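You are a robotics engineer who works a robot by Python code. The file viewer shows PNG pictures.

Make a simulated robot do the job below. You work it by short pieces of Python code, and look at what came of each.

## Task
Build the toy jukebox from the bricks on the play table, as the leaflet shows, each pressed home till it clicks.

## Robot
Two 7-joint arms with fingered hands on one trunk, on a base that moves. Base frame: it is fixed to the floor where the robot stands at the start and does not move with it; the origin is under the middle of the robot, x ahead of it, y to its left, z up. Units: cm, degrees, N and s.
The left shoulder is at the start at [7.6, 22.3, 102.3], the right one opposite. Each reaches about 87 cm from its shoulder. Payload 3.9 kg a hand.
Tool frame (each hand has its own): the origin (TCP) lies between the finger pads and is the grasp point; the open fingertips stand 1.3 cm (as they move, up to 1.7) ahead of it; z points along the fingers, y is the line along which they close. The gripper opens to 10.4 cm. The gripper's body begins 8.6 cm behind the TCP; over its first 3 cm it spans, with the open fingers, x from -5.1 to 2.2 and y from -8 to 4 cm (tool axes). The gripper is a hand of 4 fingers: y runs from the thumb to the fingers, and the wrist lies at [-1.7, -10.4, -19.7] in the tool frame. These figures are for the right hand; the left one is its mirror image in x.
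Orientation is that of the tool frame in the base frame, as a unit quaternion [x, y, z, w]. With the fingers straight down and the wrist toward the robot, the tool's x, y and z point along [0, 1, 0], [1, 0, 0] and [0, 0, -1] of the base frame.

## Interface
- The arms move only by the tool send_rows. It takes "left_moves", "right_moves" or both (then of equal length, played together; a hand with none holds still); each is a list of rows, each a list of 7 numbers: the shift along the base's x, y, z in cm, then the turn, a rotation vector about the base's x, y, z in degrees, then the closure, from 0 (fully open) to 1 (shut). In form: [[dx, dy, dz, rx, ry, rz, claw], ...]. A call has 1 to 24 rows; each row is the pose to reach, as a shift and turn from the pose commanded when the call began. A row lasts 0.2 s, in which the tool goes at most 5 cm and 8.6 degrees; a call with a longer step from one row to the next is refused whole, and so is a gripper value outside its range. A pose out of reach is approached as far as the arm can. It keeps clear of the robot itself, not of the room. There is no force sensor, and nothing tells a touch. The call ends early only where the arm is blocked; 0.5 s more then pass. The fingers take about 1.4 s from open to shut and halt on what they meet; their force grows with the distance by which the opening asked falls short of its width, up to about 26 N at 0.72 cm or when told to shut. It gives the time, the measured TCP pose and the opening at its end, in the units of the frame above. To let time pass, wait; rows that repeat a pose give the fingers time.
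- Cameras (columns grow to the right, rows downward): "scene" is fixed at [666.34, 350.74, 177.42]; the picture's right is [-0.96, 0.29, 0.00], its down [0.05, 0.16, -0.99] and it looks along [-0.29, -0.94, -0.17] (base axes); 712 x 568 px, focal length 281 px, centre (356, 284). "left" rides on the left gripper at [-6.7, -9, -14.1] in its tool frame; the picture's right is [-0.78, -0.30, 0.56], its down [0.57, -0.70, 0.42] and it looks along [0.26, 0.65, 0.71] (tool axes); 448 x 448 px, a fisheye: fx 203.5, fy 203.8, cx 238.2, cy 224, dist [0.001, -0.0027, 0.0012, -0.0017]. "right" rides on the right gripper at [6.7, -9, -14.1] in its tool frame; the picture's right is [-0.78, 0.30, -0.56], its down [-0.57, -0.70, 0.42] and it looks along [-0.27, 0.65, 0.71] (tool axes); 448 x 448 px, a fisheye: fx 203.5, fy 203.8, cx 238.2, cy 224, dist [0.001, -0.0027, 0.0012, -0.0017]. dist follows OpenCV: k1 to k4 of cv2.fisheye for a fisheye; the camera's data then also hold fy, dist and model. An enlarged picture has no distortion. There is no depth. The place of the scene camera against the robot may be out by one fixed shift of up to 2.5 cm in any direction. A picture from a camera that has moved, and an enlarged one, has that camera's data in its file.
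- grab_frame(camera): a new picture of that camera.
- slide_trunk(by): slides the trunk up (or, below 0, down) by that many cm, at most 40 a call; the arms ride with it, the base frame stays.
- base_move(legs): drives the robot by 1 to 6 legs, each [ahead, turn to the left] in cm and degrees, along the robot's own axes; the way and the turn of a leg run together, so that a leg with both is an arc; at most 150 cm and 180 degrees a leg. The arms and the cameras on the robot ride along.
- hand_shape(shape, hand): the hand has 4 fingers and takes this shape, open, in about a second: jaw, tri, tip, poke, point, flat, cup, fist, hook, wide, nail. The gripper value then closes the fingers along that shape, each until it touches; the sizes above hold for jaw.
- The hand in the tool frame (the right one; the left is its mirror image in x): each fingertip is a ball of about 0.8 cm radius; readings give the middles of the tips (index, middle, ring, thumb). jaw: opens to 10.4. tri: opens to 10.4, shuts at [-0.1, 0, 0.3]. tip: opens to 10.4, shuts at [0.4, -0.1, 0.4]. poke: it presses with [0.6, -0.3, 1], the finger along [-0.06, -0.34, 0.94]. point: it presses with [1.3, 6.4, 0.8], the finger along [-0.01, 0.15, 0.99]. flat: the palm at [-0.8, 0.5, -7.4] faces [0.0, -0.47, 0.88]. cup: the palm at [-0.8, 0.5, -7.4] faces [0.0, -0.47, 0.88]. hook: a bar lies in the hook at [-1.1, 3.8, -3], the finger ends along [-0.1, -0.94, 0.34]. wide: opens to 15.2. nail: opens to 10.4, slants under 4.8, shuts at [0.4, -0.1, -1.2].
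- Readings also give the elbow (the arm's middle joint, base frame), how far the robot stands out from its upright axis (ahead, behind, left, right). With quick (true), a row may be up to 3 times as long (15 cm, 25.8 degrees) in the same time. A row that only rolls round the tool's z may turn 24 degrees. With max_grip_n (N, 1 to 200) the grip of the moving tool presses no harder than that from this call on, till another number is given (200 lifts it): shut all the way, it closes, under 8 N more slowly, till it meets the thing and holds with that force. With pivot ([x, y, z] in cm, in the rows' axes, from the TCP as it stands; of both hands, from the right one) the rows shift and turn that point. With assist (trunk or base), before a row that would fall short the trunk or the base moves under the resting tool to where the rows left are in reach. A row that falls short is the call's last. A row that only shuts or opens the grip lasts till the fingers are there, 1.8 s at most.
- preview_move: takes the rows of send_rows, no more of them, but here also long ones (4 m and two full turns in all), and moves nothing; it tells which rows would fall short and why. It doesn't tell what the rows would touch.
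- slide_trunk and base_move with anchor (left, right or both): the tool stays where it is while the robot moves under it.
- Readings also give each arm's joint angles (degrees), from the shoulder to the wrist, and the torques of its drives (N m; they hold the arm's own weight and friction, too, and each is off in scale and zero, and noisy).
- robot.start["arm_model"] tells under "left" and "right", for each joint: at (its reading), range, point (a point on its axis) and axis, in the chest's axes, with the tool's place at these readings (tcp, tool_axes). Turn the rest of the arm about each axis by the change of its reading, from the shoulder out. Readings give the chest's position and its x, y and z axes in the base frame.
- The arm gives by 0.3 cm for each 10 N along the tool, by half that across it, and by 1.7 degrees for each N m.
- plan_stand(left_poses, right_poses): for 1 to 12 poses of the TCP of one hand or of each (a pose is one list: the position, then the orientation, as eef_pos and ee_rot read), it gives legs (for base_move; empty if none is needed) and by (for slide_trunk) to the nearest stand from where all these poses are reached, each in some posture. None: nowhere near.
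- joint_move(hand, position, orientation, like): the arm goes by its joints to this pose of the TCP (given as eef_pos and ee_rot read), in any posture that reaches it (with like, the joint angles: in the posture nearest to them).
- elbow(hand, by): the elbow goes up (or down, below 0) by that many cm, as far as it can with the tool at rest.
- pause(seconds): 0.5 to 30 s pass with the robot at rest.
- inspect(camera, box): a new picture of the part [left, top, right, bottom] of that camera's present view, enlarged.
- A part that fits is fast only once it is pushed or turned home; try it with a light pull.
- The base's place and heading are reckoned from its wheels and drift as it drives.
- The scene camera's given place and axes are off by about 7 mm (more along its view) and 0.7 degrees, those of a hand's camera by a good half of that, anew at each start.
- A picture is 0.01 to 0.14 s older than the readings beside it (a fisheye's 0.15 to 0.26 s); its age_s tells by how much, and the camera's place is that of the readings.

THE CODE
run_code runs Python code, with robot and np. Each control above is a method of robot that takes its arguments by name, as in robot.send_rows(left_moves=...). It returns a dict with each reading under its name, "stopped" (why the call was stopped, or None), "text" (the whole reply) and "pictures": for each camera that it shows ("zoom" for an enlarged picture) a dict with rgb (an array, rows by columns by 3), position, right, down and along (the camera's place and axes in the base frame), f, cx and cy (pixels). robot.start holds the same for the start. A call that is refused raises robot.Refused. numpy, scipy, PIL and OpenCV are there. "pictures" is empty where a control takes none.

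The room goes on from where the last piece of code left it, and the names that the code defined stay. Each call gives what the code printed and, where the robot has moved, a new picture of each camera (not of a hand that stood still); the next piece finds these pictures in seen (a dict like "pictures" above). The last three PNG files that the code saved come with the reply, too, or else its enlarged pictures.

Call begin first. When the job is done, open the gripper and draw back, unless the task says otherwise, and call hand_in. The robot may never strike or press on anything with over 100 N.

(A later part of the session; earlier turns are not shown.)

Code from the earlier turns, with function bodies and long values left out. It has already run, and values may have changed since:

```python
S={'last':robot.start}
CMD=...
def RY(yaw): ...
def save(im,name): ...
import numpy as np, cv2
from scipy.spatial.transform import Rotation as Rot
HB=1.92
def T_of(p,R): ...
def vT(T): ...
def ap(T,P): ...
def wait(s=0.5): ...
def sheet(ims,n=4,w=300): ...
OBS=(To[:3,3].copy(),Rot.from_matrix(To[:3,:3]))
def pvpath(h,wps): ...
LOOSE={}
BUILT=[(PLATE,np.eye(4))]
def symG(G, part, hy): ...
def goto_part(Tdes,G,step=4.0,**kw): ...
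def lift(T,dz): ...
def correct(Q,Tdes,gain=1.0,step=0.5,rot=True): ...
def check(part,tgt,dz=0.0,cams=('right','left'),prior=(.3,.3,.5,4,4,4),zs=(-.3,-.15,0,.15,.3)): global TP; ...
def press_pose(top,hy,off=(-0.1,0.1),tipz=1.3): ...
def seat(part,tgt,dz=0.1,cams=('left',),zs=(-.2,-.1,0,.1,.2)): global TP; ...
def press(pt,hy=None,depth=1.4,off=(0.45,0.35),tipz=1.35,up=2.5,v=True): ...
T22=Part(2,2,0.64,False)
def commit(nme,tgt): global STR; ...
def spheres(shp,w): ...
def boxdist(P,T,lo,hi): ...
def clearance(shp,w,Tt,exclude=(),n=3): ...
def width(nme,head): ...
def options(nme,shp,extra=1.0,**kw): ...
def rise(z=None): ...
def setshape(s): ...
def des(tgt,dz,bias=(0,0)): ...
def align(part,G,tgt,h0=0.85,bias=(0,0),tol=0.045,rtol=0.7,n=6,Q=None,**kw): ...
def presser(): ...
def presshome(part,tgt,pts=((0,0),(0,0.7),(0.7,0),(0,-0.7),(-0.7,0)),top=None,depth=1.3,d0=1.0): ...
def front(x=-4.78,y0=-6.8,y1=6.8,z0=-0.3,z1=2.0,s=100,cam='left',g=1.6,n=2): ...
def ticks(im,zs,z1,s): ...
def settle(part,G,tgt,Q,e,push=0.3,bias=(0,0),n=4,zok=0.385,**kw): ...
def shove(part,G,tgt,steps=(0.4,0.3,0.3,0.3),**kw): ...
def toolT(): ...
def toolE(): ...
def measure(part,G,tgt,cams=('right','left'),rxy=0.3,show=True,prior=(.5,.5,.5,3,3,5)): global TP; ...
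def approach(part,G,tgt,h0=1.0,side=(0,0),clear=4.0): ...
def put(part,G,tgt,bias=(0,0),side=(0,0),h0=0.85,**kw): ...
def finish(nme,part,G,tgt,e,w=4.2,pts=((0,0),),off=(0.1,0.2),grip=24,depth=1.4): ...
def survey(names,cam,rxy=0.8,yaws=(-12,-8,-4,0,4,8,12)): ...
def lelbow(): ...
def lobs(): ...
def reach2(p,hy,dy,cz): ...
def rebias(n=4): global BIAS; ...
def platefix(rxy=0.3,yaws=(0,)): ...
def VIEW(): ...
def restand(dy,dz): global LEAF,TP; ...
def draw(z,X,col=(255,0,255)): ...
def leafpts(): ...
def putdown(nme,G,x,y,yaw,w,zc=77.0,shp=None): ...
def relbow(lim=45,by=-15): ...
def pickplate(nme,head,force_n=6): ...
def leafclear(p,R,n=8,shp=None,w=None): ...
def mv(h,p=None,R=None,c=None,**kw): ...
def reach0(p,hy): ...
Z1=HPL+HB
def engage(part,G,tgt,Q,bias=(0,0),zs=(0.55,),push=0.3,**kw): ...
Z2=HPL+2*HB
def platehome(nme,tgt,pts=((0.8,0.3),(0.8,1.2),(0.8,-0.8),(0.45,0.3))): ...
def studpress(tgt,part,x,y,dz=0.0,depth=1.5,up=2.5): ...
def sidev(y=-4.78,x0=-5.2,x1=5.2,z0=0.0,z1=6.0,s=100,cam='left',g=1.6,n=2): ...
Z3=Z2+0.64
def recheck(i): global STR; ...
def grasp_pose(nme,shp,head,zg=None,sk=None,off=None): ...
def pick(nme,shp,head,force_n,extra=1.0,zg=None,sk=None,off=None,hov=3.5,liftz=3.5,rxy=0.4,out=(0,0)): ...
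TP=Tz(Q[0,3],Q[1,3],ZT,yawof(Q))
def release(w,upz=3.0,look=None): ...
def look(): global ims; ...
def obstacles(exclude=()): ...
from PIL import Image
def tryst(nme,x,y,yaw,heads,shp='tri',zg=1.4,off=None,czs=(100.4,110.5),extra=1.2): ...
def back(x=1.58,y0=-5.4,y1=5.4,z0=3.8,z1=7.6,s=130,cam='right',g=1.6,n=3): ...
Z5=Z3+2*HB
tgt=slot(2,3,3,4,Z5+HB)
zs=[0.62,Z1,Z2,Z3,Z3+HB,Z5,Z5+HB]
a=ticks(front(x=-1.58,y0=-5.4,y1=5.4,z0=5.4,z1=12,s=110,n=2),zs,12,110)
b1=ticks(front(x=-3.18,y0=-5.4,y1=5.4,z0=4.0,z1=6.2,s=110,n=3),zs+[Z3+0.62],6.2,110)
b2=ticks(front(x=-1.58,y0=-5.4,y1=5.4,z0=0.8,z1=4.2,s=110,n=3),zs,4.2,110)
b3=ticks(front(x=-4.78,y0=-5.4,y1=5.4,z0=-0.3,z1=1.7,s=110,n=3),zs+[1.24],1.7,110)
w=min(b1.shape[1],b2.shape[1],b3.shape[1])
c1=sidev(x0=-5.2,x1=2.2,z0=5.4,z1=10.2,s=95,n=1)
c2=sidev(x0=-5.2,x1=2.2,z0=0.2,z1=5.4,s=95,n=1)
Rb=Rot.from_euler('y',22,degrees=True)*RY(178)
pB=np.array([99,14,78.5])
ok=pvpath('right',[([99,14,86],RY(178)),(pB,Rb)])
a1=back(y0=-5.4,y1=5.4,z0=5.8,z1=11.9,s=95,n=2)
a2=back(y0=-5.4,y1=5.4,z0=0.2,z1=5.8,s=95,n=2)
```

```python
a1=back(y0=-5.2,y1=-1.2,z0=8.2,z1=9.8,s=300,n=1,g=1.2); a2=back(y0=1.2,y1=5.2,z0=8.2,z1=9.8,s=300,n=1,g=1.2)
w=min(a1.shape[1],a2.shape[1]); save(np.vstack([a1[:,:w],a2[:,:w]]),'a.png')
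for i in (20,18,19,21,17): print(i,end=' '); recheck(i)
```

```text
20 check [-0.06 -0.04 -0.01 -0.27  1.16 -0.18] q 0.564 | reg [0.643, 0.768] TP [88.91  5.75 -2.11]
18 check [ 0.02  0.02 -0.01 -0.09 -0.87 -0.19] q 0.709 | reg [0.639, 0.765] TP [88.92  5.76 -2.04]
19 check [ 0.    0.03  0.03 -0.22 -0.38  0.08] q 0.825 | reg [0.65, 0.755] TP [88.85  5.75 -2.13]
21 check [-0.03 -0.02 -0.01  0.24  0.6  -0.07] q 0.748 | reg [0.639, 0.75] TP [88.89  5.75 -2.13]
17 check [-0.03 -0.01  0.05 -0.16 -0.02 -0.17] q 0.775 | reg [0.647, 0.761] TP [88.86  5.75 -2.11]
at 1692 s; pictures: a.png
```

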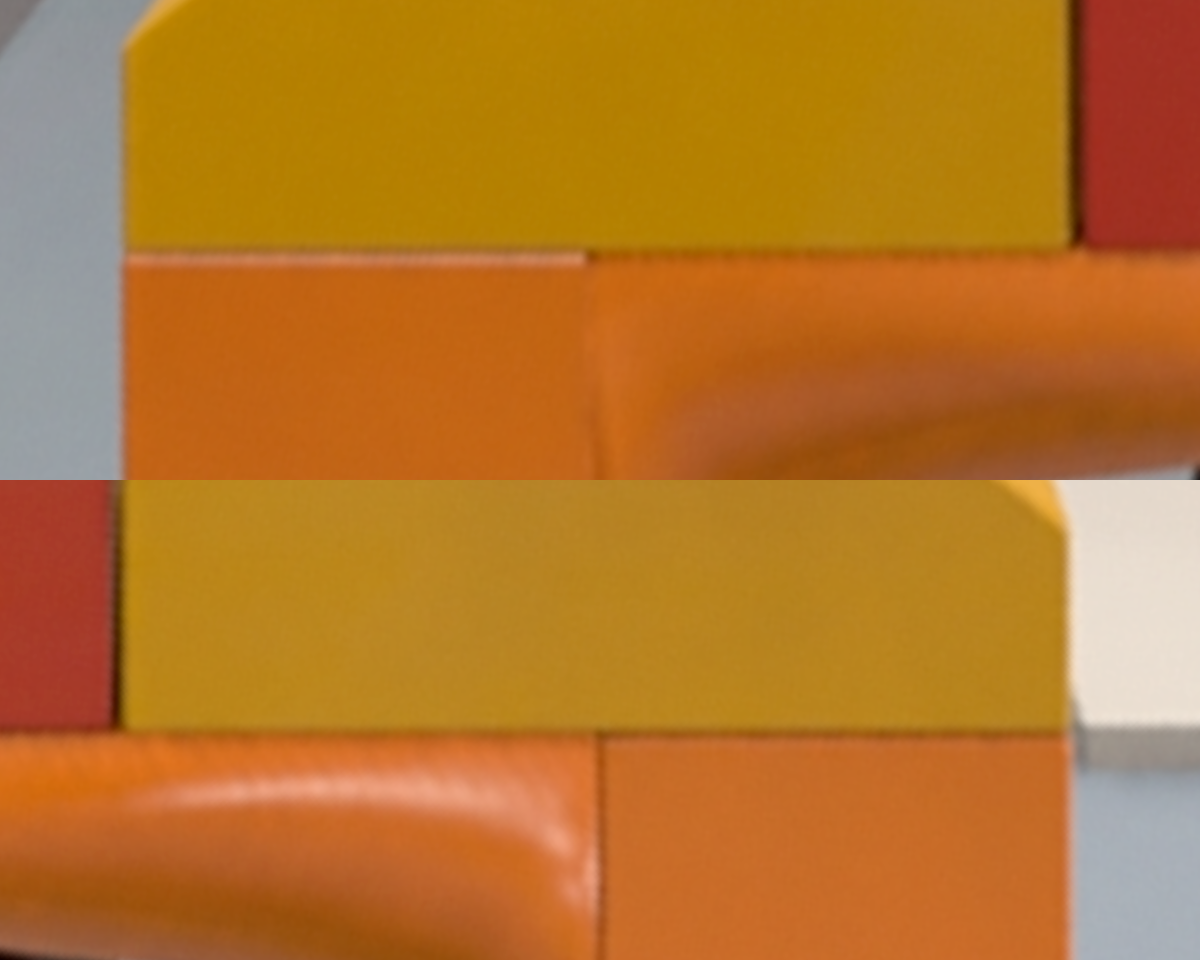

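```python
survey(['blue'],'right',rxy=0.6)
mv('right',[100,13,88],RY(170),step=1.5,astep=5)
ok=pvpath('right',[([106,8,92],RY(150))])
mv('right',[106,8,91],RY(150),step=2,astep=5) if ok else None
mv('right',c=0.0,max_grip_n=200); wait()
survey(['rs'],'left',rxy=0.6)
z=robot.inspect(camera='left',box=[265,130,385,250]); Image.fromarray(z['pictures']['zoom']['rgb']).resize((800,800),Image.LANCZOS).save('b.png')
lelbow(); mv('left',[52,-4,84],OBS[1]); lelbow(); mv('left',[40,-6,86],OBS[1]); lelbow()
S['last']=robot.hand_shape(shape='jaw',hand='left'); CMD['left']['c']=0.0
r=S['last']; print(r['left_eef_pos'],r['left_opening'],r['right_eef_pos'],r['right_opening'],r['right_elbow'],r['stopped'])
```

```text
blue [97.94  8.69 18.16] {'n': 287, 'med': 0.3, 'inl': 0.89, 'q': 0.697}
['every row is in reach']
rs [79.93 -1.52 73.81] {'n': 243, 'med': 0.37, 'inl': 0.87, 'q': 0.604}
[39.96, -5.91, 86.09] 9.18 [105.9, 7.97, 91.0] 10.28 [131.13, -26.68, 102.19] None
at 1707 s; pictures: scene, right, left, a.png, b.png
```

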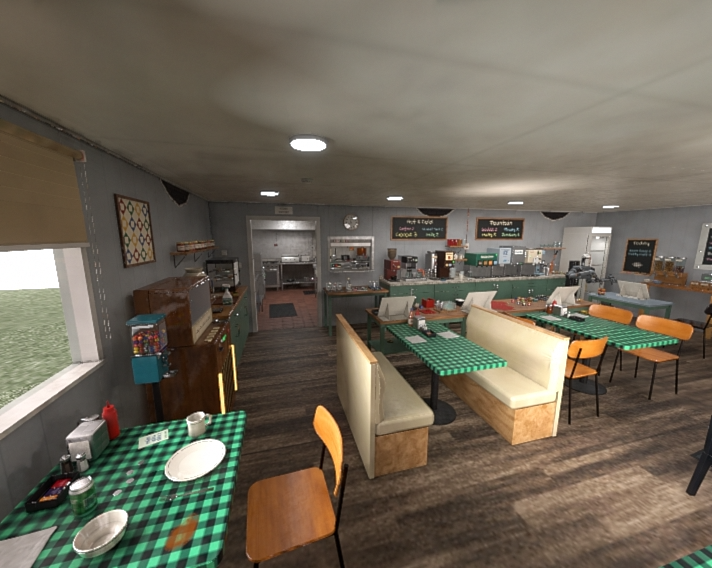

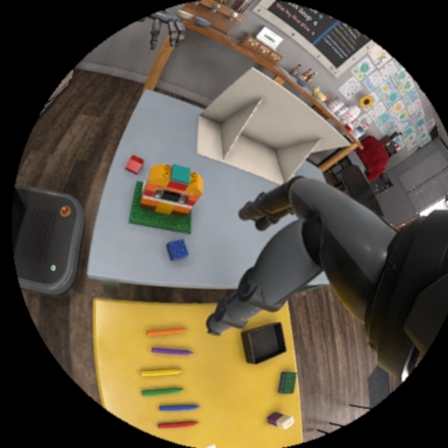

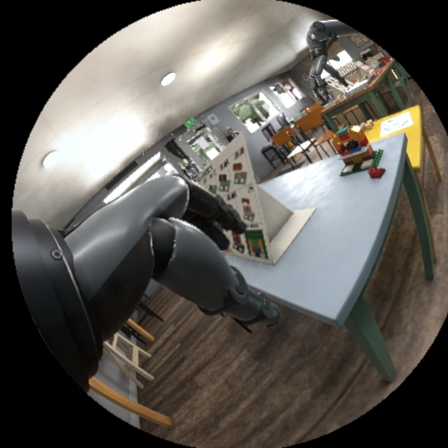

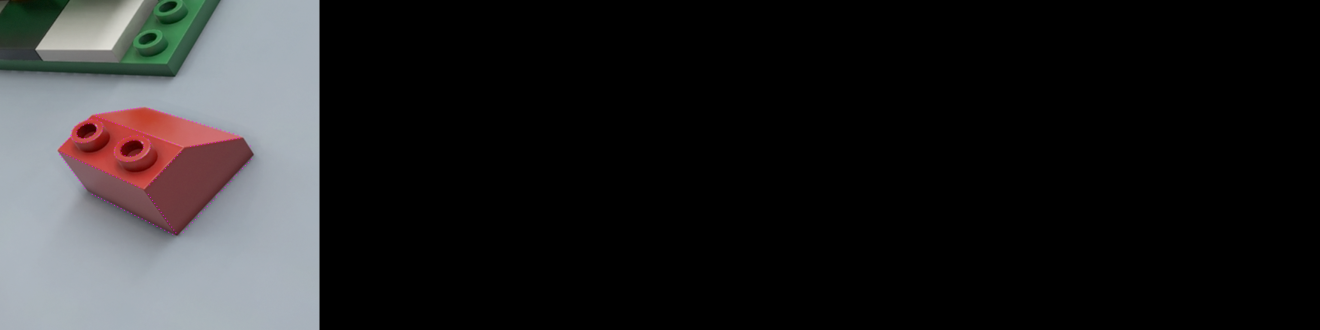

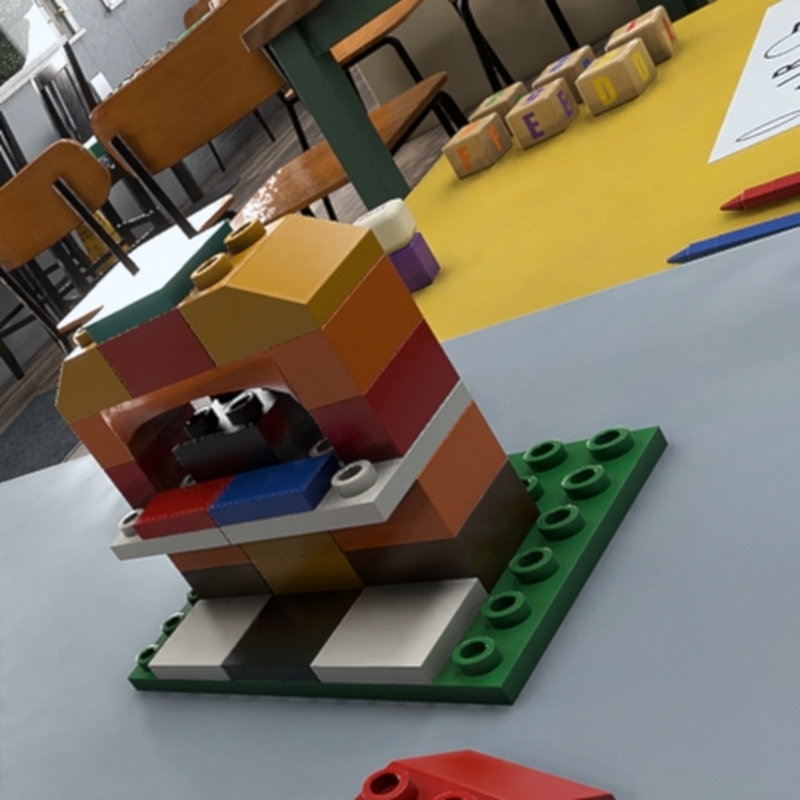

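Request:
hand_in()

```text
Handed in.
```

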